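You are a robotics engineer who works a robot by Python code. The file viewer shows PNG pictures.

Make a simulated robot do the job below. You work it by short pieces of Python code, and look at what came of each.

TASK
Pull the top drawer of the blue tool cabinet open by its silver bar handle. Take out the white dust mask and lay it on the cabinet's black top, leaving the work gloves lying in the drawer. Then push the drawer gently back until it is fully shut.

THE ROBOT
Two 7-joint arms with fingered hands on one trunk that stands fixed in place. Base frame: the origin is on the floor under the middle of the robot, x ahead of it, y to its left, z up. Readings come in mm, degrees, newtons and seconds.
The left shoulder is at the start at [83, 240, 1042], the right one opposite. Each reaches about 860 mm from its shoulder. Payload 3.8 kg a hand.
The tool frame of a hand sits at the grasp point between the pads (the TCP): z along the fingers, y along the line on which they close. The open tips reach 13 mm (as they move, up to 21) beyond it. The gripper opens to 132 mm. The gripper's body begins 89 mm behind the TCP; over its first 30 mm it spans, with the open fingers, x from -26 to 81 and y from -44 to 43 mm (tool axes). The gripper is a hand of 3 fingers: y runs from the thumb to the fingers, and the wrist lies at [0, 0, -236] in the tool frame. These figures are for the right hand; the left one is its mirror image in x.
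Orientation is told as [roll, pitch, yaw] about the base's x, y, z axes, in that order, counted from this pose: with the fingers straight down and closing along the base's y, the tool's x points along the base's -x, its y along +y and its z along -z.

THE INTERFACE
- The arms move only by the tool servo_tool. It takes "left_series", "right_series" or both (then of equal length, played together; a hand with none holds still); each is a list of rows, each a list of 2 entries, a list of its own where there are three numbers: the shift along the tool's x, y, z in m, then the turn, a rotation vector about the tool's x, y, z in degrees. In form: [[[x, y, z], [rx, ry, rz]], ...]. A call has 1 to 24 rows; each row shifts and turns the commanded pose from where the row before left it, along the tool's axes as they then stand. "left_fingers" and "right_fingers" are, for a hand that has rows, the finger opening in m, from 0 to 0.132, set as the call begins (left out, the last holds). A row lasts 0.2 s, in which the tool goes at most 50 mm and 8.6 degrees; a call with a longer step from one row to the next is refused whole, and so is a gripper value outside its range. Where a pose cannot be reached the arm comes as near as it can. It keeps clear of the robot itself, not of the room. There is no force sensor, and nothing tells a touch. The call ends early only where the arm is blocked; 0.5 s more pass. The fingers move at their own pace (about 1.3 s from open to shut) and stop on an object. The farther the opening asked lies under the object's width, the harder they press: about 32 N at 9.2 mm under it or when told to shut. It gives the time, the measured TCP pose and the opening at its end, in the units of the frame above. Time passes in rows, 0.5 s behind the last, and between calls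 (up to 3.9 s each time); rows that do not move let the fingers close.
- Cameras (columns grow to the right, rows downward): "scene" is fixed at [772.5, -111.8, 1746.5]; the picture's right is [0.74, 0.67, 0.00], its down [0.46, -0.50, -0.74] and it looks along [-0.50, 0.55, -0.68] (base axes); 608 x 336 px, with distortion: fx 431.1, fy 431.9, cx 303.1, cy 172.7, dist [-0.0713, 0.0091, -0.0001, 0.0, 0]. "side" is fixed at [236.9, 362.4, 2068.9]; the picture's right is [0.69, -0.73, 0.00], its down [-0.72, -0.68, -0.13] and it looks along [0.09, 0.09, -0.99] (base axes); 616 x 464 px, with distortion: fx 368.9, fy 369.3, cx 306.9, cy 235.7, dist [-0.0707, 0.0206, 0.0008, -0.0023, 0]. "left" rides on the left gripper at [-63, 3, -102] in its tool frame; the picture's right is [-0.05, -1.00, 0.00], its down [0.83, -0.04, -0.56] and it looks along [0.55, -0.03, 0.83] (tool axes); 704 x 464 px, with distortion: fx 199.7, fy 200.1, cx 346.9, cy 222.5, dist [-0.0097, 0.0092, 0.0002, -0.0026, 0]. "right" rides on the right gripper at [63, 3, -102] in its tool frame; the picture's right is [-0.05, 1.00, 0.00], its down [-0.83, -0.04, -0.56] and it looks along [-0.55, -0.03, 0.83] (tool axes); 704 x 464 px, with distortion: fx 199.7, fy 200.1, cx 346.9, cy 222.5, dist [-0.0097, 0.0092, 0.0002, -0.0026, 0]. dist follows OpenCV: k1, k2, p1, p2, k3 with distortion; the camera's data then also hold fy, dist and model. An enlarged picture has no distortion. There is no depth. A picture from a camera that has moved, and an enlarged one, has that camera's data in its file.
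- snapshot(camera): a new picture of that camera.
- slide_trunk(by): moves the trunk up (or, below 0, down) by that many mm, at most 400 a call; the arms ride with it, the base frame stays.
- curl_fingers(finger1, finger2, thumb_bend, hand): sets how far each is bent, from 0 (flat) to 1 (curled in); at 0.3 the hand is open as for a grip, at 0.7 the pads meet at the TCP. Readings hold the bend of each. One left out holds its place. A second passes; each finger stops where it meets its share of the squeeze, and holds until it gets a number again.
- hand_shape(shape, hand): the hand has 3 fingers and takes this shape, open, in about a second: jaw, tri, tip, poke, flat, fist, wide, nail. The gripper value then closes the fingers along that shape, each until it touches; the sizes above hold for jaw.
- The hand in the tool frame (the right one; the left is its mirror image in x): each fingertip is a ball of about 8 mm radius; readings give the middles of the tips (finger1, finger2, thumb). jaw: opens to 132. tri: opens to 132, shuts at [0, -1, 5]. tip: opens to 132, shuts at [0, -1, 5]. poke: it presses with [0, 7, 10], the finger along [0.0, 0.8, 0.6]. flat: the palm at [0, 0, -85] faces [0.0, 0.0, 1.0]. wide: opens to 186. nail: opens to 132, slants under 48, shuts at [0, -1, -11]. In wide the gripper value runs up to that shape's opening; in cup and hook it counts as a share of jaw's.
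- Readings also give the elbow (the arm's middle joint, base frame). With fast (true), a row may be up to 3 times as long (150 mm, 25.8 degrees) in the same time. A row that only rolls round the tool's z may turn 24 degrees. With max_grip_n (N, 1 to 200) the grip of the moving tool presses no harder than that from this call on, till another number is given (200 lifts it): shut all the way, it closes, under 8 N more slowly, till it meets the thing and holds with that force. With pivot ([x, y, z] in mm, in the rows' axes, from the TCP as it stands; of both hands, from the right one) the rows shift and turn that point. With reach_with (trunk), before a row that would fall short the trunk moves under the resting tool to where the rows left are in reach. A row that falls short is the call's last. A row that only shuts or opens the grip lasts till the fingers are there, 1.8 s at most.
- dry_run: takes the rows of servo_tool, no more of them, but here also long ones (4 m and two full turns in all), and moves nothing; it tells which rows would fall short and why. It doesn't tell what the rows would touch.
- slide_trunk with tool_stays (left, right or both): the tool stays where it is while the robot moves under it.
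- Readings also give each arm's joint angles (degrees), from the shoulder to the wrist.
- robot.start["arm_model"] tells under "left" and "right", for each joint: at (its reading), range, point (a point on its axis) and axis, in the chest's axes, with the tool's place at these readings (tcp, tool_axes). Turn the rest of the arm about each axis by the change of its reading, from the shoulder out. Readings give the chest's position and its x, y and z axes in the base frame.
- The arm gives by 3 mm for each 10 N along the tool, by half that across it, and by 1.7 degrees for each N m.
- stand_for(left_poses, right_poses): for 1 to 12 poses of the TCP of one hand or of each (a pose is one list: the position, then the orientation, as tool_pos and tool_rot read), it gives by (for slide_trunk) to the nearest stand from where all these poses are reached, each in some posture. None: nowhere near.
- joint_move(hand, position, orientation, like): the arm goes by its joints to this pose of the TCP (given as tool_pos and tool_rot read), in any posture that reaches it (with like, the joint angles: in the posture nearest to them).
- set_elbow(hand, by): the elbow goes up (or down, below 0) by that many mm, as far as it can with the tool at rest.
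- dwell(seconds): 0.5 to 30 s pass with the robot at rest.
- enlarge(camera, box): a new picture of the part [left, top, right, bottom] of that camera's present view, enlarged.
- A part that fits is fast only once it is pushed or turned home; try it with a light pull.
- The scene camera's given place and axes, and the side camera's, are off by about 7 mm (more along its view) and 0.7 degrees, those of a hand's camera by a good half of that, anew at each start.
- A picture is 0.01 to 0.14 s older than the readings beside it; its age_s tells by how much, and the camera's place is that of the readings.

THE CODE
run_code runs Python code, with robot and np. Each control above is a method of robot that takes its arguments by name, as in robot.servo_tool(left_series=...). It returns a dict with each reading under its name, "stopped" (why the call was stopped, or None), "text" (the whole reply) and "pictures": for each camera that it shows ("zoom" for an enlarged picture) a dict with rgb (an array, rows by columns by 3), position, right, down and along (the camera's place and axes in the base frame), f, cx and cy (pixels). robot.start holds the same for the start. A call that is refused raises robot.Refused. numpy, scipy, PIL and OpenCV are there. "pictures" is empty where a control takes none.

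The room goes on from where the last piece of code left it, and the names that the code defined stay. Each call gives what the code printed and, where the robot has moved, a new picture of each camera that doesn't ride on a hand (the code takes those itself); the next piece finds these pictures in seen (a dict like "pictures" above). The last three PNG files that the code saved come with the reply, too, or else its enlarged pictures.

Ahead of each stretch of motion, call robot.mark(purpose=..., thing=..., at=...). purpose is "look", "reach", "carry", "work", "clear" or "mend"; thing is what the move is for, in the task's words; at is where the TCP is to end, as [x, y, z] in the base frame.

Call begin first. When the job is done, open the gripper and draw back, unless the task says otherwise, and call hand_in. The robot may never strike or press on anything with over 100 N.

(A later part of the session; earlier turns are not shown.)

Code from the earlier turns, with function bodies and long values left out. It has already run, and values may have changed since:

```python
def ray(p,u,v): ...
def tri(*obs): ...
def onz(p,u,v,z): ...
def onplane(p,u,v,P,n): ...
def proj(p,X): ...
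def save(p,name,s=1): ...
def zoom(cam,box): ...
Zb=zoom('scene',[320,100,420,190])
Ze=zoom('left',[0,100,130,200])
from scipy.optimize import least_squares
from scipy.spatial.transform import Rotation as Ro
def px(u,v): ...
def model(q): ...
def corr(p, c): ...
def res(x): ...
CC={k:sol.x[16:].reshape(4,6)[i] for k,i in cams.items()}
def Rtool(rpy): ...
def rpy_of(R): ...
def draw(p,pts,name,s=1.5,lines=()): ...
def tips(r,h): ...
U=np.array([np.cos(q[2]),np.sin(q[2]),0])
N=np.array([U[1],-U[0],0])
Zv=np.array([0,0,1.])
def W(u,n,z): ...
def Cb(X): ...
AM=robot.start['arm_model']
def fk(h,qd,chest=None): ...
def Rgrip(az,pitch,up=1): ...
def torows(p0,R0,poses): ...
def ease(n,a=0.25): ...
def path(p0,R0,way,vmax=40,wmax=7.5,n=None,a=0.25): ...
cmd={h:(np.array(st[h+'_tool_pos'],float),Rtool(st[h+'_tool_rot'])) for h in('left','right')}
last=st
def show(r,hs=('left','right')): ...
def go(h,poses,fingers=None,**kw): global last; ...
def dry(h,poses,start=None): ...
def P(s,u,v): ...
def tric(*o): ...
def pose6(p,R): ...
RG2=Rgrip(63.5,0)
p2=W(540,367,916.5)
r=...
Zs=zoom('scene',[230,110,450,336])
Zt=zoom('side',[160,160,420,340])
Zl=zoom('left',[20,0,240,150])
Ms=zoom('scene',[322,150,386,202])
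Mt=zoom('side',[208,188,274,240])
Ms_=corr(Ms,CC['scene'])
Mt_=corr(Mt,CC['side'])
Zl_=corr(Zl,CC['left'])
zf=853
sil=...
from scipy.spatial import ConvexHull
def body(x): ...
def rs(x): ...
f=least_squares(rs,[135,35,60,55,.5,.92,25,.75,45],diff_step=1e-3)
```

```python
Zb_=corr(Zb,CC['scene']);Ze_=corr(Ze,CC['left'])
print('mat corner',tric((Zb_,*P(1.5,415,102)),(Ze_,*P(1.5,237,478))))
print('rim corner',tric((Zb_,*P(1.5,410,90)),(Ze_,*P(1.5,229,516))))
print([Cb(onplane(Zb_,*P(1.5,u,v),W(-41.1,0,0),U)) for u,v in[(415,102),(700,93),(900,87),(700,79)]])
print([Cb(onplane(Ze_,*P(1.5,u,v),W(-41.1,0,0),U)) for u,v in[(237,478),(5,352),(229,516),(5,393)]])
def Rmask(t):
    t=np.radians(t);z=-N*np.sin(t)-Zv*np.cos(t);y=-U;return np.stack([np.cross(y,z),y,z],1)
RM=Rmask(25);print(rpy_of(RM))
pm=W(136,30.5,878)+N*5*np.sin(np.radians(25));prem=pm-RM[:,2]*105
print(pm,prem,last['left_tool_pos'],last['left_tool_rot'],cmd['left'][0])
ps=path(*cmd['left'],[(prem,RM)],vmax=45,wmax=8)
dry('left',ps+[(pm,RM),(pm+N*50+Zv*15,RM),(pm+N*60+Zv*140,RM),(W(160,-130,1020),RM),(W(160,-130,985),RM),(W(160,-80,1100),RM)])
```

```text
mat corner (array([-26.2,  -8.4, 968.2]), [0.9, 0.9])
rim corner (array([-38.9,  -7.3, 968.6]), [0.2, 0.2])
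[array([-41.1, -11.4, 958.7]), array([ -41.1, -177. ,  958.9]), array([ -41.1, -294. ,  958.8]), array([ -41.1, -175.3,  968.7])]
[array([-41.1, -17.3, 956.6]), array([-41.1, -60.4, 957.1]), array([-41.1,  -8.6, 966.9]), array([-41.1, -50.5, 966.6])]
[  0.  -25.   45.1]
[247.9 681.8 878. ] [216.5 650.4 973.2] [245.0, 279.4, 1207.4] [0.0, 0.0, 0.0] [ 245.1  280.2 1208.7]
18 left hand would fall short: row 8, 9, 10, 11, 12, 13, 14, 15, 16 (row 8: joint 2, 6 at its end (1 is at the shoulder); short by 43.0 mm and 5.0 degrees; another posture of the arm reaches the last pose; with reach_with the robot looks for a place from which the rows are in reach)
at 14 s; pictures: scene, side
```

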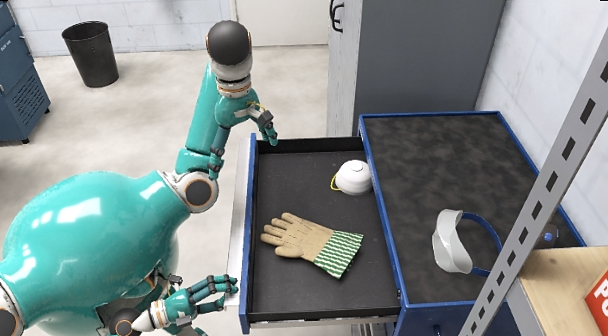

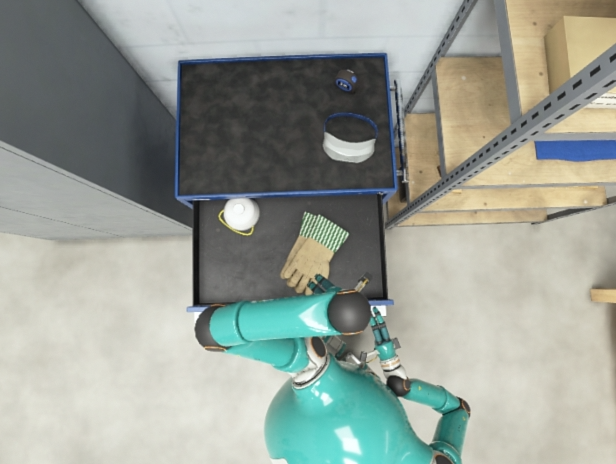

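```python
chest=(np.array(last['chest position'])+[1,1,1],np.array(last['chest axes']).T)
qL=np.array(last['left_joint angles']);print(qL,fk('left',qL,chest)[0],last['left_tool_pos'])
lim=np.array(AM['left']['range'])
def ik(h,p,R,q0,w=0.02):
    def f(q):
        pp,RR,_=fk(h,q,chest)
        return np.r_[pp-p,Ro.from_matrix(RR@R.T).as_rotvec(degrees=True)*4,(q-q0)*w]
    s_=least_squares(f,np.clip(q0,lim[:,0]+.01,lim[:,1]-.01),bounds=(lim[:,0],lim[:,1]))
    return s_.x,np.linalg.norm(s_.fun[:6])
rng=np.random.default_rng(0);sols=[]
for i in range(60):
    qq,e=ik('left',pm,RM,rng.uniform(lim[:,0],lim[:,1]),w=.005)
    if e<1:sols.append(qq)
for qq in sorted(sols,key=lambda x:x[0]):print(qq,Cb(fk('left',qq,chest)[2][3]))
print('track')
qq=qL.copy()
for p,R in ps+[(pm,RM)]:
    qq,e=ik('left',p,R,qq);print(qq,round(e,1),Cb(fk('left',qq,chest)[2][3]))
```

```text
[ 58.2 146.2  17.4 101.4 -22.2 115.1 -50.6] [ 246.5  280.9 1208.2] [245.0, 279.4, 1207.4]
[-66.   65.   79.3 113.1  87.3 -58.8 126.7] [   8.3  398.8 1139.7]
[-59.5  64.1  78.3 113.2 -95.2  63.9 -53.8] [   2.4  399.1 1114.8]
[-56.1  63.5  77.8 113.2 -96.5  66.7 -54.1] [   0.1  398.8 1101.1]
[-51.5  62.8  77.2 113.3 -98.2  70.4 -54.6] [  -1.9  397.7 1082.8]
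[ -36.2   59.9   75.9  113.5 -104.3   83.2  -57.2] [   0.3  388.9 1019.4]
[-31.6  59.   75.7 113.6  73.6 -87.2 121.8] [   3.9  384.5 1000.2]
[-19.5  56.4  75.6 113.8  67.9 -97.5 118.2] [ 20.1 369.4 951.1]
[  -4.3   53.1   76.3  114.1 -121.1  110.3  -68.4] [ 54.8 343.  895.9]
[   1.6   51.9   76.9  114.2   54.7 -115.   108.3] [ 72.  331.1 878. ]
[   1.6   51.9   76.9  114.2   54.7 -115.   108.3] [ 72.  331.1 878. ]
[   1.6   51.9   76.9  114.2   54.7 -115.   108.3] [ 72.  331.1 878. ]
[   1.6   51.9   76.9  114.2   54.7 -115.   108.3] [ 72.  331.1 878. ]
[   1.6   51.9   76.9  114.2   54.7 -115.   108.3] [ 72.  331.1 878. ]
[   1.6   51.9   76.9  114.1 -125.3  115.   -71.7] [ 72.1 331.1 877.9]
[   1.6   51.9   76.9  114.1 -125.3  115.   -71.7] [ 72.1 331.1 877.9]
[   1.6   51.9   76.9  114.1 -125.3  115.   -71.7] [ 72.1 331.1 877.9]
[   1.6   51.9   76.9  114.1 -125.3  115.   -71.7] [ 72.1 331.1 877.9]
[   1.6   51.9   76.9  114.1 -125.3  115.   -71.7] [ 72.1 331.1 877.9]
[   1.6   51.9   76.9  114.1 -125.3  115.   -71.7] [ 72.1 331.1 877.9]
[  90.9   45.5   96.1  114.6  125.3  115.  -170.1] [404.6 150.8 961.9]
[  90.9   45.5   96.1  114.6  125.3  115.  -170.1] [404.6 150.8 961.9]
[  91.    45.5   96.1  114.6  -54.7 -115.     9.9] [404.7 150.7 962.1]
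[  91.    45.5   96.1  114.6  -54.7 -115.     9.9] [404.7 150.7 962.1]
[  91.    45.5   96.1  114.6  -54.7 -115.     9.9] [404.7 150.7 962.1]
[  94.1   45.9   96.8  114.6  122.9  112.4 -172. ] [411.1 148.7 976. ]
[  94.1   45.9   96.8  114.6  122.9  112.4 -172. ] [411.1 148.7 976. ]
[ 101.8   46.8   98.4  114.5  -62.4 -105.7    3.9] [ 423.8  145.5 1012.1]
[113.5  48.6 100.6 114.4 -69.2 -95.1  -1. ] [ 433.8  146.4 1068.2]
[118.8  49.6 101.5 114.3 -72.  -90.1  -2.7] [ 434.6  148.9 1094.1]
[144.8  54.9 104.2 113.9  96.2  65.6 172. ] [ 407.3  178.  1209.6]
[144.8  54.9 104.2 113.9  96.2  65.6 172. ] [ 407.3  178.  1209.6]
[167.3  59.7 104.2 113.5 -94.3 -45.3  -8.3] [ 350.9  218.8 1281.4]
[170.   60.2 104.1 113.5  84.3  42.9 171.9] [ 342.8  224.2 1287.8]
[170.   60.2 104.1 113.5  84.3  42.9 171.9] [ 342.8  224.2 1287.8]
[170.   60.2 104.1 113.5  84.3  42.9 171.9] [ 342.8  224.2 1287.8]
track
[ 60.9 145.2  15.2 103.2 -23.5 115.  -49.9] 0.0 [ 154.1  352.1 1287.2]
[ 68.8 141.8   8.5 107.7 -27.7 115.  -47.5] 0.0 [ 133.5  343.1 1266.9]
[ 81.8 139.5  -4.3 113.1 -33.6 115.  -46.3] 0.0 [ 107.5  339.  1238.7]
[ 93.9 142.6 -19.7 117.7 -39.7 112.7 -49.3] 0.0 [  82.8  356.3 1216.8]
[102.2 147.  -32.5 121.  -46.3 109.5 -53. ] 0.0 [  63.7  377.7 1197.1]
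[114.8 147.  -44.8 123.4 -55.3 111.  -52.2] 0.0 [  47.9  372.6 1158.9]
[130.1 147.  -57.8 124.7 -65.9 115.  -51.5] 0.3 [  38.9  360.  1111.1]
[136.2 147.  -67.  122.7 -75.3 115.  -52.4] 15.4 [  38.9  351.5 1091.1]
[141.4 147.  -75.1 118.9 -84.3 115.  -54.3] 29.5 [  40.7  343.4 1073.9]
[146.8 147.  -82.  113.7 -92.6 115.  -56.8] 41.7 [  44.   334.9 1057.3]
[151.2 147.  -86.6 109.1 -98.7 115.  -59.1] 49.8 [  47.6  327.8 1044.7]
[ 153.   147.   -88.2  107.3 -100.9  115.   -60.1] 52.5 [  49.3  325.  1039.9]
[ 73.9 147.  -90.1 108.8 -64.4  35.9 -67.5] 27.8 [ 100.9  352.8 1238.5]
at 14 s; pictures: none, as the robot has not moved
```

```python
for t in(12,16,20):
    R_=Rmask(t);pre_=pm-R_[:,2]*105
    ps_=path(*cmd['left'],[(pre_,R_)],vmax=45,wmax=8)
    print(t);dry('left',ps_+[(pm,R_),(pm+N*50+Zv*15,R_),(pm+N*60+Zv*140,R_),(W(160,-130,1020),R_),(W(160,-130,985),R_)])
for t in(20,25,30):
    R_=Rmask(t);pre_=pm-R_[:,2]*115
    qq,e=ik('left',pre_,R_,np.array([-56,70,70,113,-96,70,-54.]));print('tilt',t,qq,e)
    if t==25:
        for a in np.linspace(0,1,11):
            p,R,Pj=fk('left',qL+(qq-qL)*a,chest);print(round(a,1),Cb(p),rpy_of(R),'elbow',Cb(Pj[3]))
    for p in[pm,pm+N*50+Zv*15,pm+N*60+Zv*140,W(160,-130,1020),W(160,-130,985),W(160,-80,1100)]:
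        qq,e=ik('left',p,R_,qq);print('  ',qq,round(e,1),Cb(fk('left',qq,chest)[2][3]))
```

```text
12
18 left hand would fall short: row 12, 13, 14, 15, 16 (row 12: joint 2, 6 at its end (1 is at the shoulder); short by 29.0 mm and 3.0 degrees; another posture of the arm reaches the last pose; with reach_with the robot looks for a place from which the rows are in reach)
16
18 left hand would fall short: row 10, 11, 12, 13, 14, 15, 16 (row 10: joint 2, 6 at its end (1 is at the shoulder); short by 42.0 mm and 5.0 degrees; another posture of the arm reaches the last pose; with reach_with the robot looks for a place from which the rows are in reach)
20
17 left hand would fall short: row 8, 9, 10, 11, 12, 13, 14, 15, 16 (row 8: joint 2, 6 at its end (1 is at the shoulder); short by 20.0 mm and 2.0 degrees; another posture of the arm reaches the last pose; with reach_with the robot looks for a place from which the rows are in reach)
tilt 20 [-60.   63.   99.5 110.7 -83.2  87.4 -57.9] 0.004345207608744649
   [-55.   66.5  78.4 108.9 -92.5  72.1 -56.6] 0.0 [   4.9  382.3 1101.1]
   [-57.3  58.6  83.1 118.8 -91.5  74.8 -54.7] 0.0 [  -5.7  426.6 1103.1]
   [-63.6  60.9 106.3 111.5 -78.9  90.3 -58.1] 0.0 [   3.2  422.7 1141.5]
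   [-66.  101.5 105.2  52.9 -88.   88.  -77.4] 0.0 [ 124.1  232.9 1149.1]
   [-66.   99.2  96.9  57.8 -83.1  81.2 -75.3] 0.0 [ 113.7  240.  1146.3]
   [-63.3  99.1 122.2  58.9 -98.2 104.8 -74.7] 0.0 [ 112.2  245.3 1156.6]
tilt 25 [-59.4  58.   98.8 117.1 -85.9  82.6 -56.2] 0.003589252052551252
0.0 [ 417.9  317.6 1208.2] [-0.  -0.   0.1] elbow [ 162.3  353.6 1293.3]
0.1 [ 445.9  283.7 1170.8] [-2.1  2.2 -4.6] elbow [ 180.4  299.1 1274.8]
0.2 [ 465.6  254.  1129.6] [-6.1  2.8 -7.5] elbow [ 188.1  254.2 1241.7]
0.3 [ 475.9  226.8 1087.7] [-11.1   1.9  -7.7] elbow [ 183.4  222.8 1199.1]
0.4 [ 474.7  199.8 1047.2] [-15.9   0.1  -4.9] elbow [ 166.1  207.8 1153.4]
0.5 [ 459.8  171.6 1009.5] [-19.7  -2.1   1. ] elbow [ 137.8  210.7 1111.4]
0.6 [428.2 142.1 976.6] [-21.6  -4.5   9.5] elbow [ 102.3  231.3 1079.4]
0.7 [377.7 113.9 951.3] [-20.8  -7.4  19.5] elbow [  64.4  267.7 1062.2]
0.8 [308.3  91.4 939.1] [-17.1 -11.4  29.9] elbow [  30.1  316.7 1063. ]
0.9 [224.4  79.3 946.9] [-10.2 -17.2  39. ] elbow [   5.4  373.7 1082.5]
1.0 [136.   81.2 982.2] [  0.  -25.   45.1] elbow [  -4.   433.7 1118.7]
   [-53.9  63.2  77.5 113.2 -97.3  68.5 -54.3] 0.0 [  -1.   398.4 1092.4]
   [-56.4  55.3  82.3 122.8 -95.9  71.1 -53. ] 0.0 [  -9.3  443.6 1094.8]
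   [-62.7  57.6 105.8 115.8 -81.3  85.9 -57. ] 0.0 [  -1.2  440.  1135.4]
   [-66.   96.4 102.6  62.2 -87.2  81.4 -73.1] 0.0 [ 102.5  251.2 1150.4]
   [-66.   94.6  95.4  66.3 -84.2  74.9 -71.2] 0.0 [  94.9  257.2 1147.6]
   [-66.   93.5 119.6  67.3 -93.6  97.3 -70.8] 0.0 [  90.8  266.4 1159.6]
tilt 30 [-58.6  53.1  97.6 123.2 -89.2  77.8 -54.6] 0.003413404459859917
   [ -52.2   59.8   76.2  117.3 -102.7   65.4  -52.1] 0.0 [  -6.   414.  1080.5]
   [ -55.    51.9   81.   126.5 -100.9   67.8  -51.4] 0.0 [ -12.   460.3 1083.4]
   [-61.5  54.4 105.1 119.9 -84.3  81.7 -55.9] 0.0 [  -5.   456.5 1126.7]
   [-65.8  92.1 100.3  70.  -88.1  75.  -69.2] 0.0 [  85.2  268.2 1150.7]
   [-65.9  90.7  93.8  73.5 -86.4  68.7 -67.2] 0.0 [  79.5  273.2 1148.1]
   [-66.   88.9 116.6  74.6 -92.1  90.6 -67.6] 0.0 [  73.9  285.2 1159.6]
at 14 s; pictures: scene, side
```

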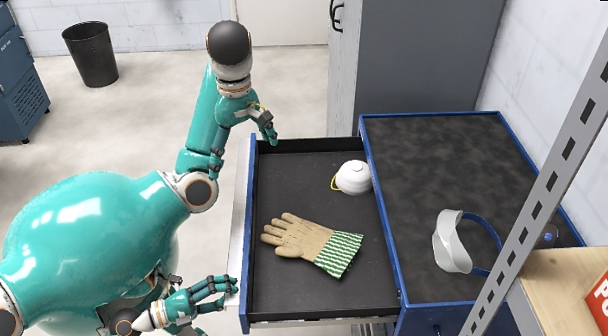

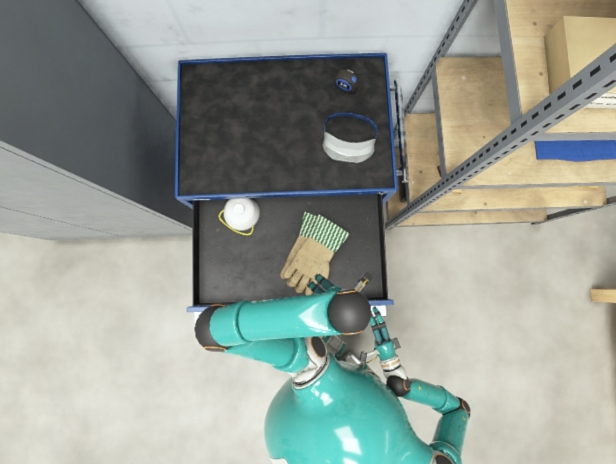

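```python
tipsL=np.array([[-12,82,10],[12,82,10],[0,-84,10],[-81,0,-89]])
for d in(150,175,200):
  for j1 in(-64,-55,-45):
    pre_=pm-RM[:,2]*d
    def f(q):
        pp,RR,_=fk('left',np.r_[j1,q],chest)
        return np.r_[pp-pre_,Ro.from_matrix(RR@RM.T).as_rotvec(degrees=True)*4]
    s_=least_squares(f,[58,99,117,-86,83,-56]);qq=np.r_[j1,s_.x]
    Ps=[fk('left',qL+(qq-qL)*a,chest) for a in np.linspace(0,1,41)]
    p0=Ps[0][0];e=(pre_-p0)/np.linalg.norm(pre_-p0)
    dev=max(np.linalg.norm((p-p0)-e*((p-p0)@e)) for p,_,_ in Ps)
    TT=np.array([[Cb(p+R@t) for t in tipsL] for p,R,_ in Ps]).reshape(-1,3)
    print(d,Cb(pre_),qq,'dev',round(dev),'min z tcp',round(min(p[2] for p,_,_ in Ps)),'tips min n,z',TT[:,1].min().round(),TT[:,2].min().round())
```

```text
150 [ 136.    96.  1013.9] [-64.   56.5 105.3 116.8 -80.8  84.1 -57. ] dev 199 min z tcp 957 tips min n,z 34.0 919.0
150 [ 136.    96.  1013.9] [-55.   58.5 105.  116.7 -84.7  92.2 -56. ] dev 186 min z tcp 972 tips min n,z 34.0 938.0
150 [ 136.    96.  1013.9] [-45.   60.6 104.2 116.5 -88.9 101.  -55.5] dev 171 min z tcp 987 tips min n,z 36.0 959.0
175 [ 136.   106.6 1036.6] [-64.   56.3 109.8 116.1 -78.7  88.2 -57.2] dev 193 min z tcp 975 tips min n,z 41.0 936.0
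175 [ 136.   106.6 1036.6] [-55.   59.  109.7 115.9 -82.8  96.5 -55.9] dev 180 min z tcp 991 tips min n,z 42.0 956.0
175 [ 136.   106.6 1036.6] [-45.   61.7 108.9 115.7 -87.  105.4 -55.1] dev 164 min z tcp 1007 tips min n,z 44.0 978.0
200 [ 136.   117.1 1059.3] [-64.   56.4 114.3 115.  -76.8  92.5 -57.3] dev 187 min z tcp 993 tips min n,z 47.0 953.0
200 [ 136.   117.1 1059.3] [-55.   59.8 114.4 114.8 -81.  100.9 -55.7] dev 173 min z tcp 1010 tips min n,z 49.0 975.0
200 [ 136.   117.1 1059.3] [-45.   63.2 113.7 114.5 -85.3 109.9 -54.6] dev 157 min z tcp 1027 tips min n,z 52.0 999.0
at 14 s; pictures: none, as the robot has not moved
```

```python
pre_=pm-RM[:,2]*200
robot.mark(purpose='reach',thing='white dust mask',at=[round(float(x),1) for x in pm])
r=robot.joint_move(hand='left',position=[float(x) for x in pre_],orientation=[float(x) for x in rpy_of(RM)],like=[-55,59.8,114.4,114.8,-81,100.9,-55.7])
last=r;show(r);cmd['left']=(pre_,RM)
L2=robot.snapshot(camera='left')['pictures']['left']
t=np.linspace(0,2*np.pi,24,endpoint=False)
ring=[W(136+61*np.cos(a),30.5+61*np.sin(a),853) for a in t]+[W(136.2,29.8,912.6)]
draw(corr(L2,CC['left']),np.vstack([ring,tips(r,'left')]),'a.png',1.5,[(W(-41,0,967),W(500,0,967))])
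Zl=zoom('left',[250,120,450,290]);draw(corr(Zl,CC['left']),ring,'b.png',1.5)
dry('left',[(pre_+(pm-pre_)*a,RM) for a in(.25,.5,.75,1)]+[(pm+N*50+Zv*15,RM),(pm+N*60+Zv*140,RM),(W(150,0,1025),RM),(W(160,-110,1020),RM),(W(160,-110,985),RM),(W(160,-60,1090),RM)])
```

```text
stopped None clock 19.0
left pos [188.1, 621.7, 1058.3] cab [ 136.1  117.4 1058.3] rot [-0.3, -24.9, 45.0] w 131.8 bend [0.3, 0.3, 0.3] 
  tips [[-12.2, 74.1, 4.9], [11.7, 74.0, 4.4], [-0.4, -74.3, 4.4]] 
  q [-54.5, 60.1, 114.1, 114.4, -81.2, 101.2, -55.9] elbow [-126.9, 504.8, 1109.2]
right pos [299.6, 162.6, 916.1] cab [539.1 364.  916.1] rot [91.2, 0.1, -26.6] w 13.3 bend [0.66, 0.66, 0.72] 
  tips [[11.7, 16.4, 4.8], [-12.1, 17.0, 1.4], [-0.1, -7.2, 2.5]] 
  q [57.9, 25.4, -68.5, 143.0, -21.4, -52.0, 48.7] elbow [255.8, -306.3, 770.8]
chest [46.7, 0.4, 1047.9]
10 every row is in reach
at 19 s; pictures: scene, side, a.png, b.png
```

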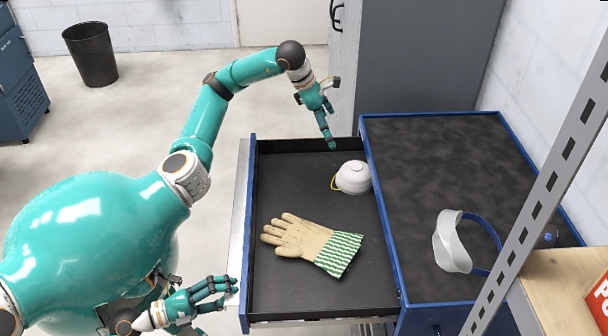

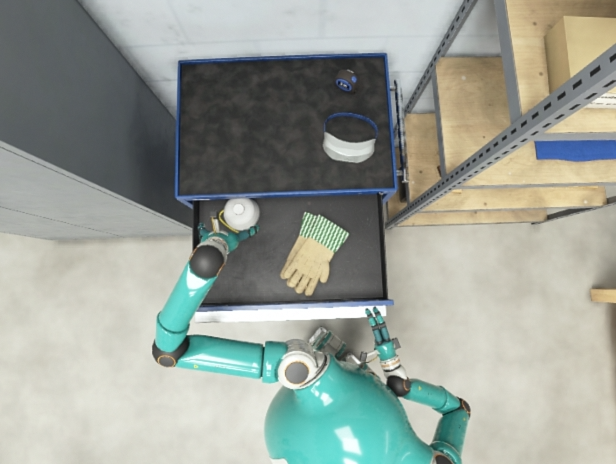

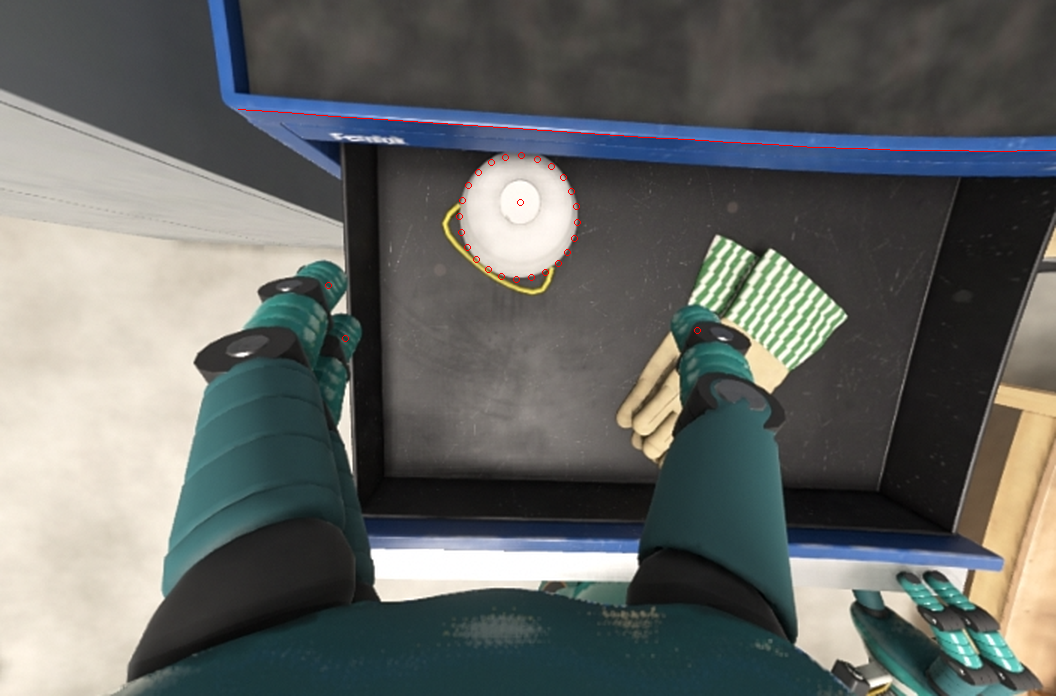

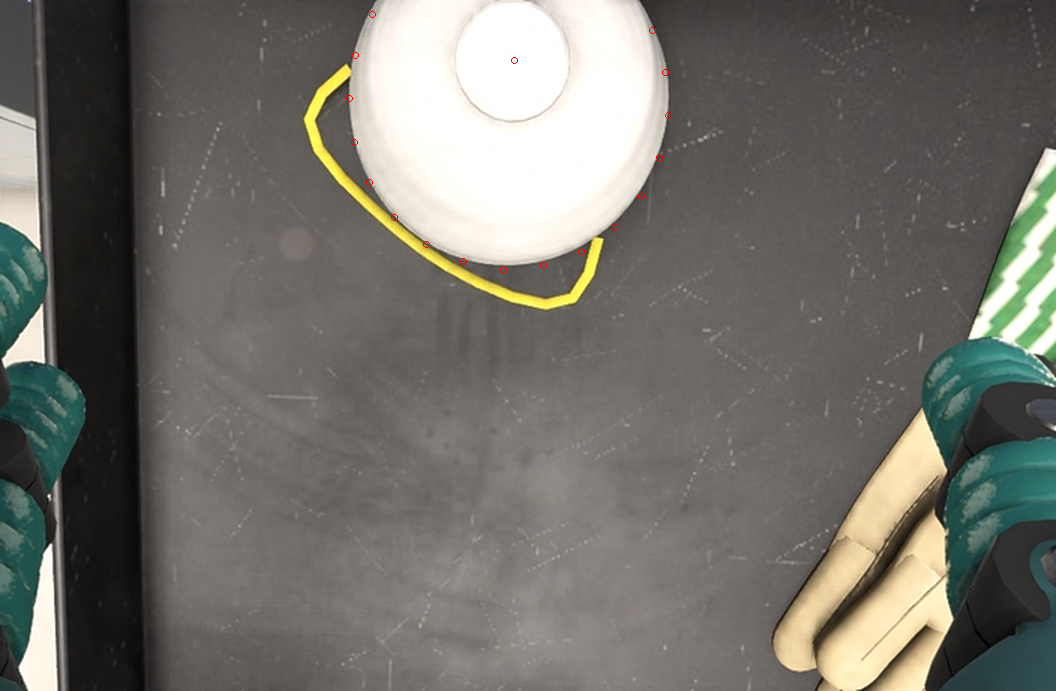

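```python
pm=W(135.7,29.5,877.5)+N*5*np.sin(np.radians(25))
robot.mark(purpose='reach',thing='white dust mask',at=[round(float(x),1) for x in pm])
r=go('left',path(*cmd['left'],[(pm,RM)],vmax=28,a=0.35))
if r['stopped'] is None and np.linalg.norm(np.array(r['left_tool_pos'])-pm)<4:
    r=go('left',[cmd['left']],fingers=0.0,max_grip_n=12)
print([Cb(t) for t in tips(r,'left')])
L3=robot.snapshot(camera='left')['pictures']['left'];save(L3,'a.png',1.5)
Zs=zoom('scene',[300,110,410,205]);save(Zs,'b.png',2)
```

```text
stopped None clock 21.5
left pos [248.6, 682.0, 876.7] cab [136.4  32.  876.7] rot [-0.3, -24.9, 44.9] w 131.8 bend [0.3, 0.3, 0.3] 
  tips [[-12.2, 74.1, 4.9], [11.7, 74.0, 4.4], [-0.4, -74.3, 4.4]] 
  q [-43.6, 61.7, 76.1, 112.8, -101.0, 76.7, -56.1] elbow [-101.9, 526.0, 1051.4]
chest [46.7, 0.4, 1047.9]
stopped None clock 23.2
left pos [248.6, 682.4, 876.4] cab [136.1  31.7 876.4] rot [-0.2, -25.0, 45.0] w 104.9 bend [0.42, 0.37, 0.37] 
  tips [[-12.7, 54.7, 4.6], [11.5, 61.4, 5.1], [-0.6, -66.4, 3.8]] 
  q [-43.5, 61.7, 76.0, 112.7, -101.1, 76.6, -56.2] elbow [-101.9, 526.0, 1051.4]
chest [46.7, 0.4, 1047.9]
[array([ 81.5,  18. , 877.4]), array([ 74.7,  39.7, 866.7]), array([202.5,  29.8, 873.4])]
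at 23 s; pictures: scene, side, a.png, b.png
```

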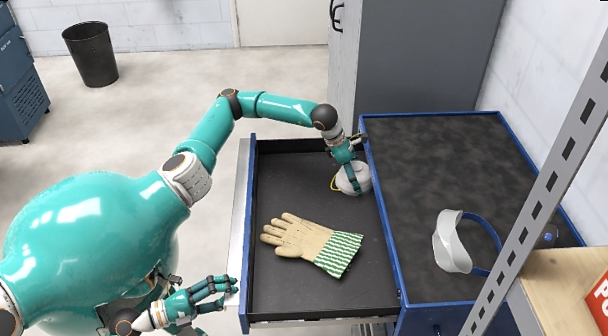

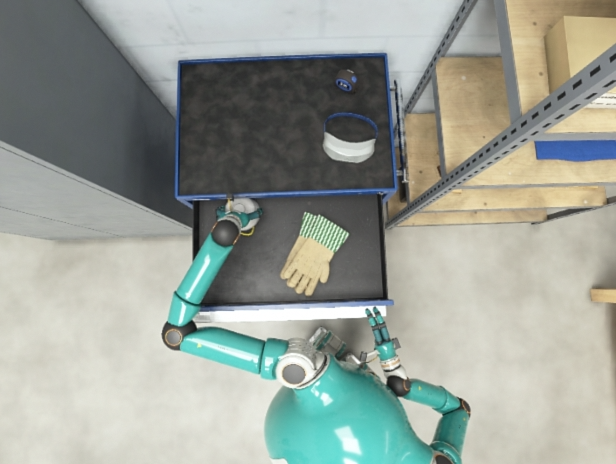

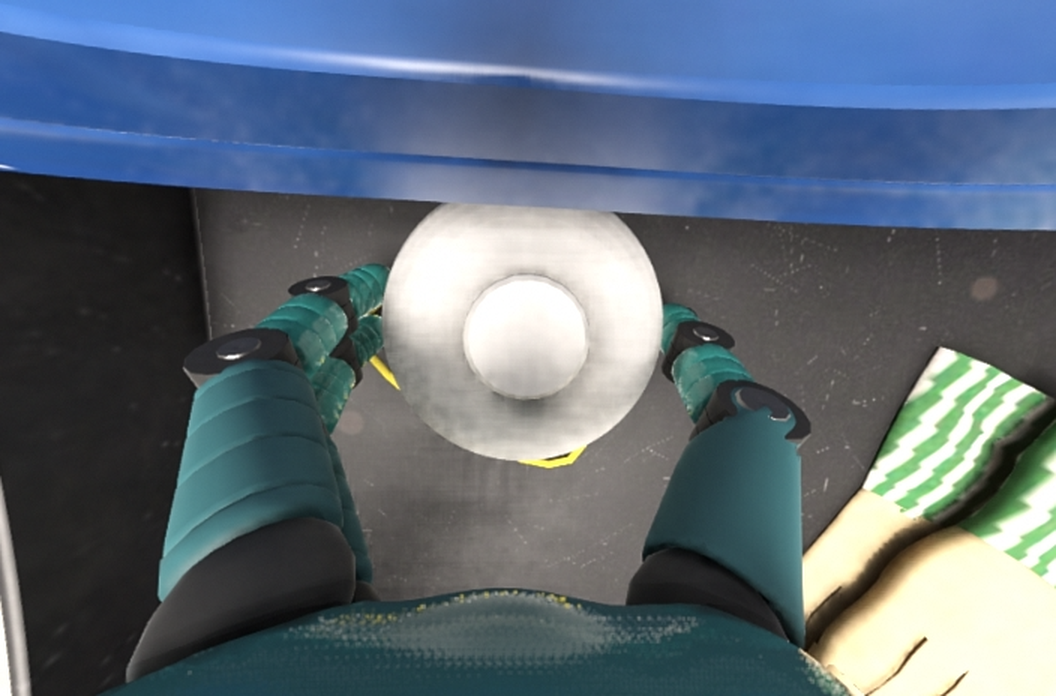

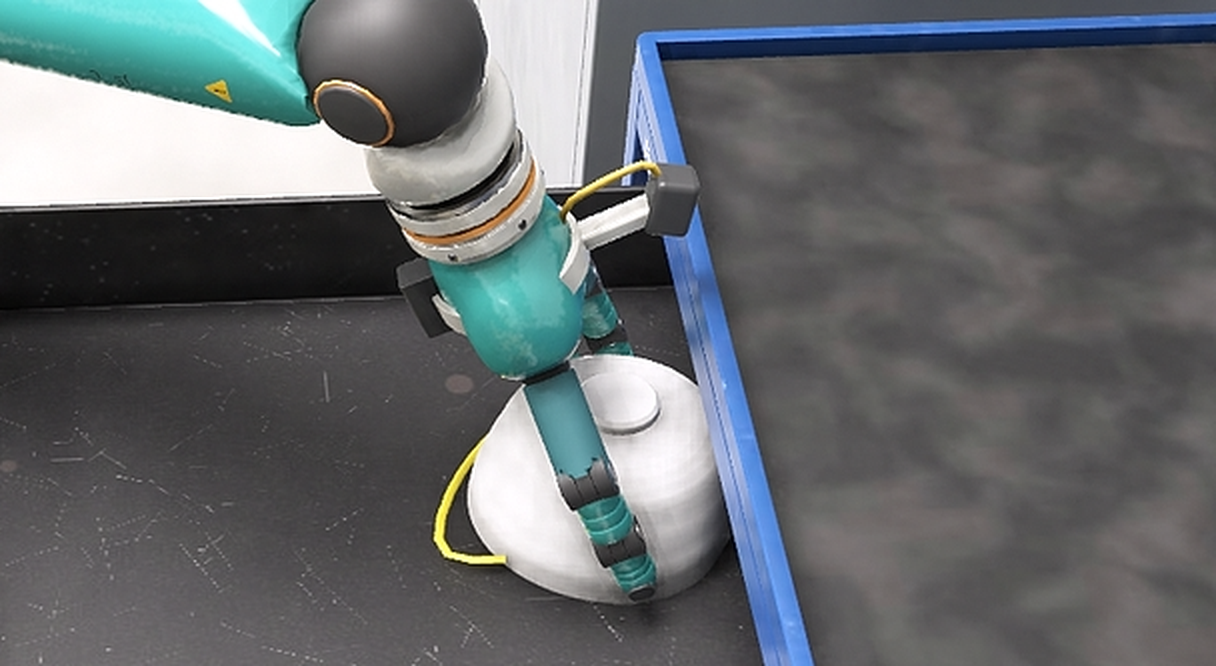

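```python
pl=W(165,-125,877.5+(957-851))
robot.mark(purpose='carry',thing='white dust mask',at=[round(float(x),1) for x in pl])
way=[(pm+N*22+Zv*9,RM),(pm+N*50+Zv*32,RM),(pm+N*58+Zv*85,RM),(pm+N*50+U*4+Zv*140,RM)]
ps=path(*cmd['left'],way,vmax=22,a=0.3)
for p,_ in ps:print(Cb(p))
r=go('left',ps)
L4=robot.snapshot(camera='left')['pictures']['left'];save(L4,'a.png',1.5)
Zs=zoom('scene',[280,80,400,190]);save(Zs,'b.png',2)
```

```text
[135.7  37.  879.2]
[135.7  51.1 885.1]
[135.7  69.1 895.8]
[135.7  82.5 912.2]
[135.7  87.2 933.3]
[135.7  89.4 954.9]
[136.1  89.1 976.5]
[137.6  86.5 997.3]
[ 139.1   83.1 1012.1]
[ 139.7   81.6 1017.5]
stopped None clock 25.7
left pos [215.2, 644.8, 1017.6] cab [ 139.    81.9 1017.6] rot [-0.2, -25.0, 45.0] w 80.5 bend [0.48, 0.45, 0.45] 
  tips [[-11.2, 45.3, 5.2], [11.8, 49.6, 5.3], [0.1, -51.8, 3.9]] 
  q [-50.0, 62.3, 104.0, 113.6, -87.5, 96.3, -56.1] elbow [-114.0, 513.2, 1088.9]
chest [47.0, -0.2, 1049.3]
at 26 s; pictures: scene, side, a.png, b.png
```

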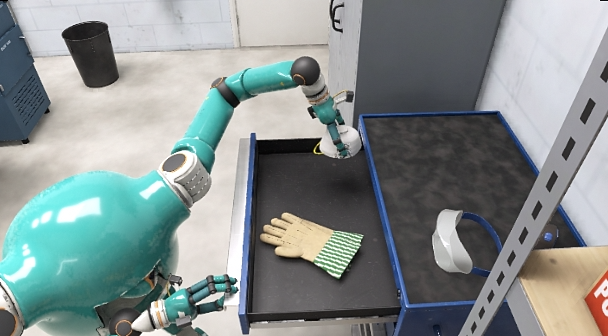

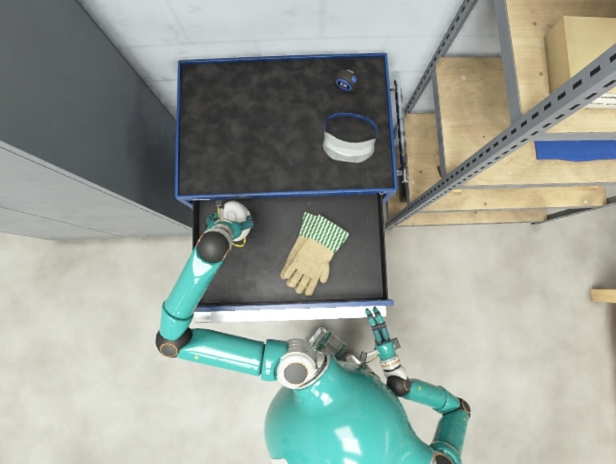

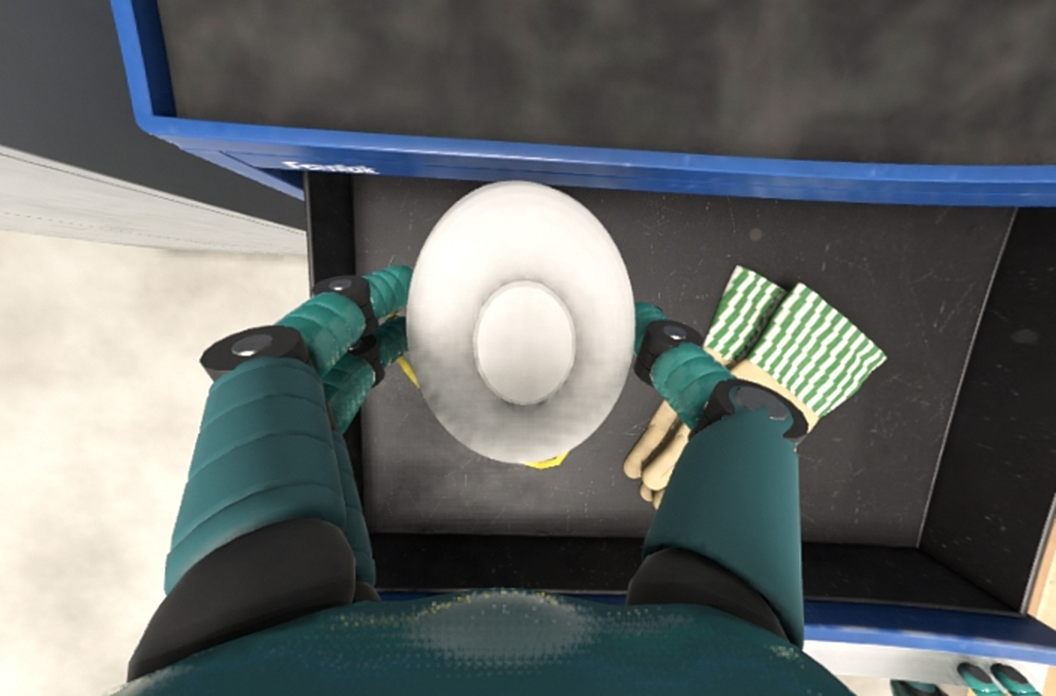

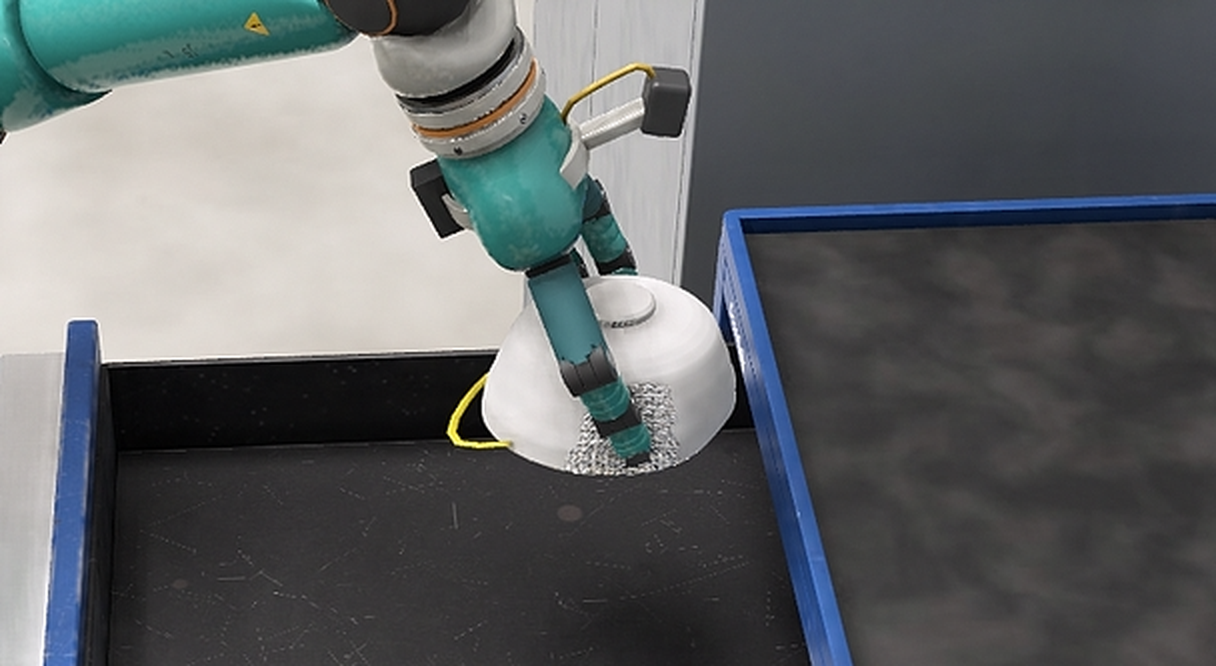

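```python
pl=W(165,-125,983.5)
robot.mark(purpose='carry',thing='white dust mask',at=[round(float(x),1) for x in pl])
way=[(W(146,35,1032),RM),(W(158,-60,1030),RM),(W(164,-115,1010),RM),(pl,RM)]
ps=path(*cmd['left'],way,vmax=26,a=0.35)
for p,_ in ps:print(Cb(p))
r=go('left',ps,max_grip_n=4)
L5=robot.snapshot(camera='left')['pictures']['left'];save(L5,'a.png',1.5)
Zs=zoom('scene',[350,80,470,190]);save(Zs,'b.png',2)
```

```text
[ 140.2   77.9 1019.1]
[ 141.7   67.  1023.9]
[ 144.    49.9 1029.9]
[ 146.9   27.8 1032. ]
[ 150.1    4.  1031.8]
[ 153.1  -19.9 1031.3]
[ 156.1  -43.8 1030.6]
[ 158.9  -67.6 1029.3]
[ 161.4  -90.8 1023.6]
[ 163.6 -110.8 1013.7]
[ 164.6 -121.1  999. ]
[ 164.9 -124.3  987.6]
[ 165.  -125.   983.5]
stopped None clock 28.6
left pos [378.5, 773.8, 983.5] cab [ 163.7 -124.8  983.5] rot [0.2, -25.1, 45.2] w 76.5 bend [0.49, 0.46, 0.46] 
  tips [[-12.0, 43.3, 5.6], [12.2, 46.6, 4.9], [-0.2, -50.1, 4.1]] 
  q [-43.3, 94.0, 82.7, 68.6, -93.2, 81.7, -69.1] elbow [57.7, 557.8, 1118.5]
chest [46.7, 0.1, 1050.3]
at 29 s; pictures: scene, side, a.png, b.png
```

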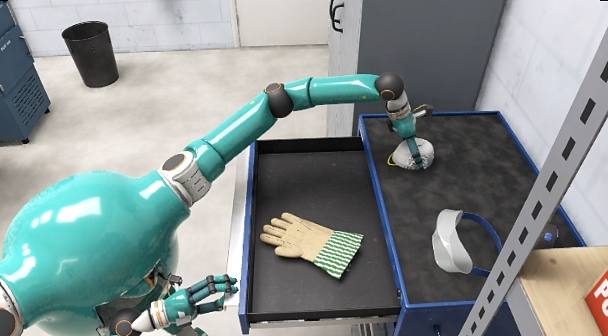

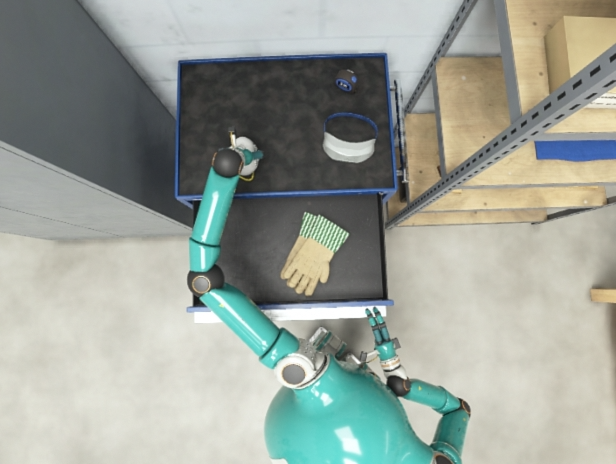

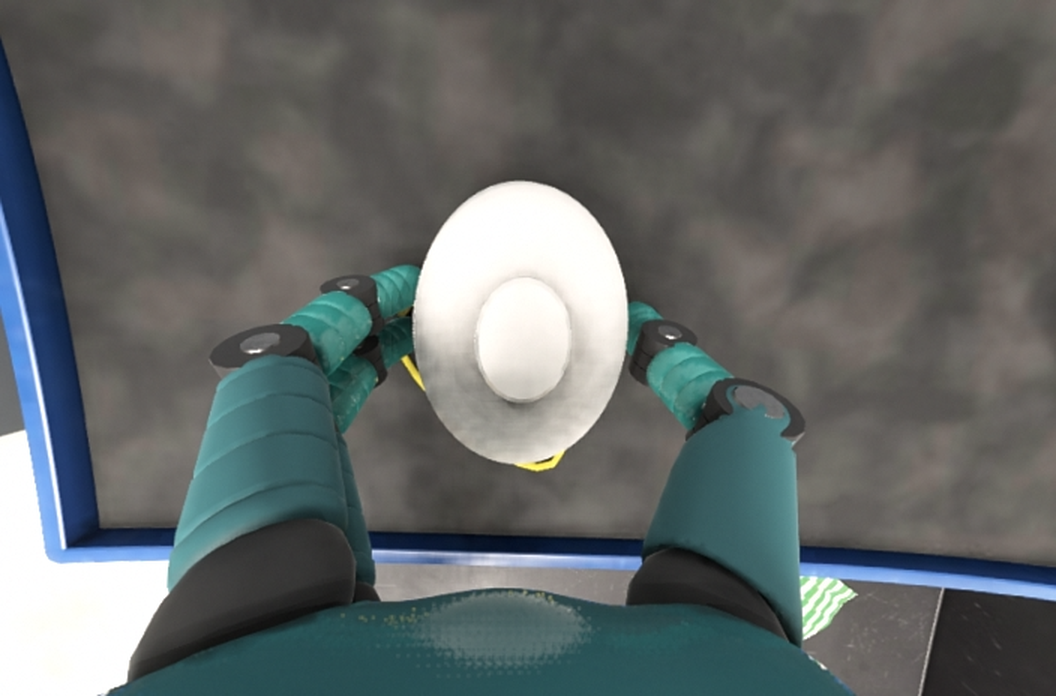

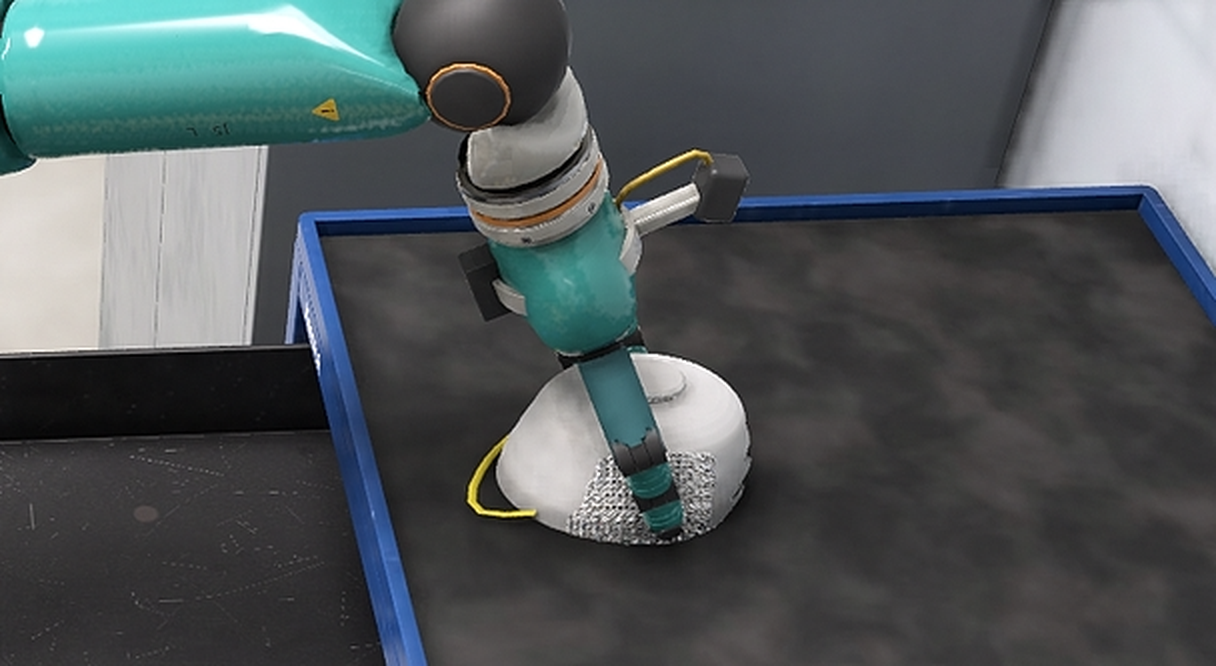

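```python
Ms2=zoom('scene',[380,128,444,180]);save(Ms2,'a.png',1.5)
Mt2=zoom('side',[212,128,278,188]);save(Mt2,'b.png',1.5)
Ml2=zoom('left',[250,110,450,330]);save(Ml2,'c.png',1.5)
```

```text
at 29 s; pictures: a.png, b.png, c.png
```

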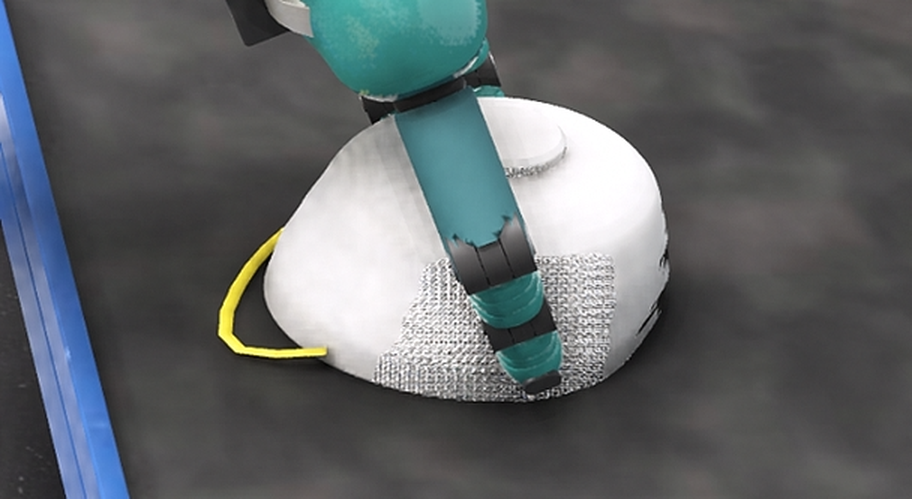

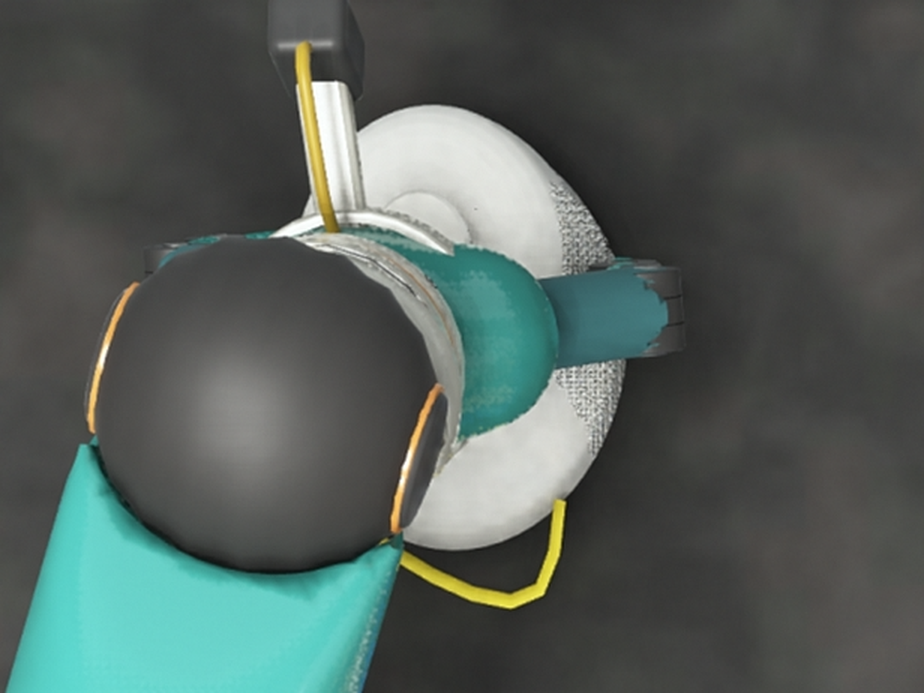

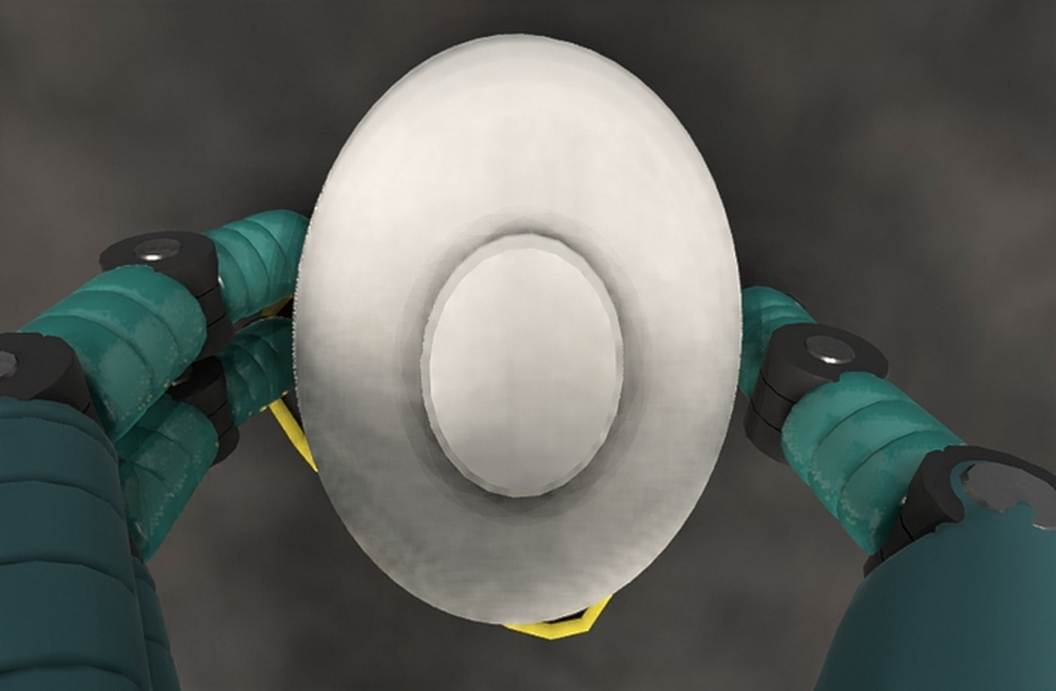

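```python
A_,B_,C_=corr(Ms2,CC['scene']),corr(Mt2,CC['side']),corr(Ml2,CC['left'])
print('strap end (was 856.2 over 851)',tric((A_,*P(1.5,326,353)),(B_,*P(1.5,559,502))))
print('strap corner (was 853.8)',tric((A_,*P(1.5,241,350)),(B_,*P(1.5,540,591)),(C_,*P(1.5,587,625))))
```

```text
strap end (was 856.2 over 851) (array([192.6, -76.7, 963.6]), [0.2, 0.2])
strap corner (was 853.8) (array([186.2, -52.5, 961.2]), [1.1, 0.5, 1.6])
at 29 s; pictures: none, as the robot has not moved
```

```python
pc=W(160,0,1125)
ps=path(*cmd['left'],[(pl-RM[:,2]*75,RM),(pc,RM)],vmax=35,a=0.35)
dry('left',ps)
robot.mark(purpose='clear',thing='white dust mask',at=[round(float(x),1) for x in pc])
r=go('left',[cmd['left']],fingers=0.132)
if r['left_width']>125:
    r=go('left',ps)
L6=robot.snapshot(camera='left')['pictures']['left'];save(L6,'a.png',1.5)
Zs=zoom('scene',[350,100,470,200]);save(Zs,'b.png',2)
show(r,('right',))
```

```text
8 every row is in reach
stopped None clock 30.1
left pos [378.4, 773.7, 983.6] cab [ 163.7 -124.6  983.6] rot [0.2, -25.1, 45.3] w 131.5 bend [0.3, 0.3, 0.3] 
  tips [[-12.2, 74.3, 5.1], [12.1, 74.6, 4.6], [-0.1, -75.8, 4.0]] 
  q [-43.3, 93.9, 82.7, 68.7, -93.2, 81.7, -69.1] elbow [57.7, 557.8, 1118.5]
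chest [46.7, 0.1, 1050.2]
stopped None clock 32.3
left pos [286.7, 687.6, 1123.7] cab [ 159.4    1.1 1123.7] rot [0.2, -25.1, 45.3] w 131.5 bend [0.3, 0.3, 0.28] 
  tips [[-12.2, 74.3, 5.1], [12.1, 74.6, 4.6], [-0.1, -75.8, 4.0]] 
  q [-45.8, 87.6, 117.0, 84.4, -98.2, 113.7, -63.0] elbow [16.5, 555.4, 1122.8]
chest [47.0, 0.5, 1048.1]
stopped None clock 32.3
right pos [299.6, 162.7, 916.5] cab [539.  363.9 916.5] rot [91.3, 0.1, -26.5] w 13.3 bend [0.66, 0.67, 0.72] 
  tips [[11.8, 15.1, 4.0], [-12.5, 15.5, 1.4], [-0.1, -7.2, 2.5]] 
  q [58.2, 25.3, -68.4, 143.2, -21.1, -52.2, 48.5] elbow [255.4, -306.3, 770.5]
chest [47.0, 0.5, 1048.1]
at 32 s; pictures: scene, side, a.png, b.png
```

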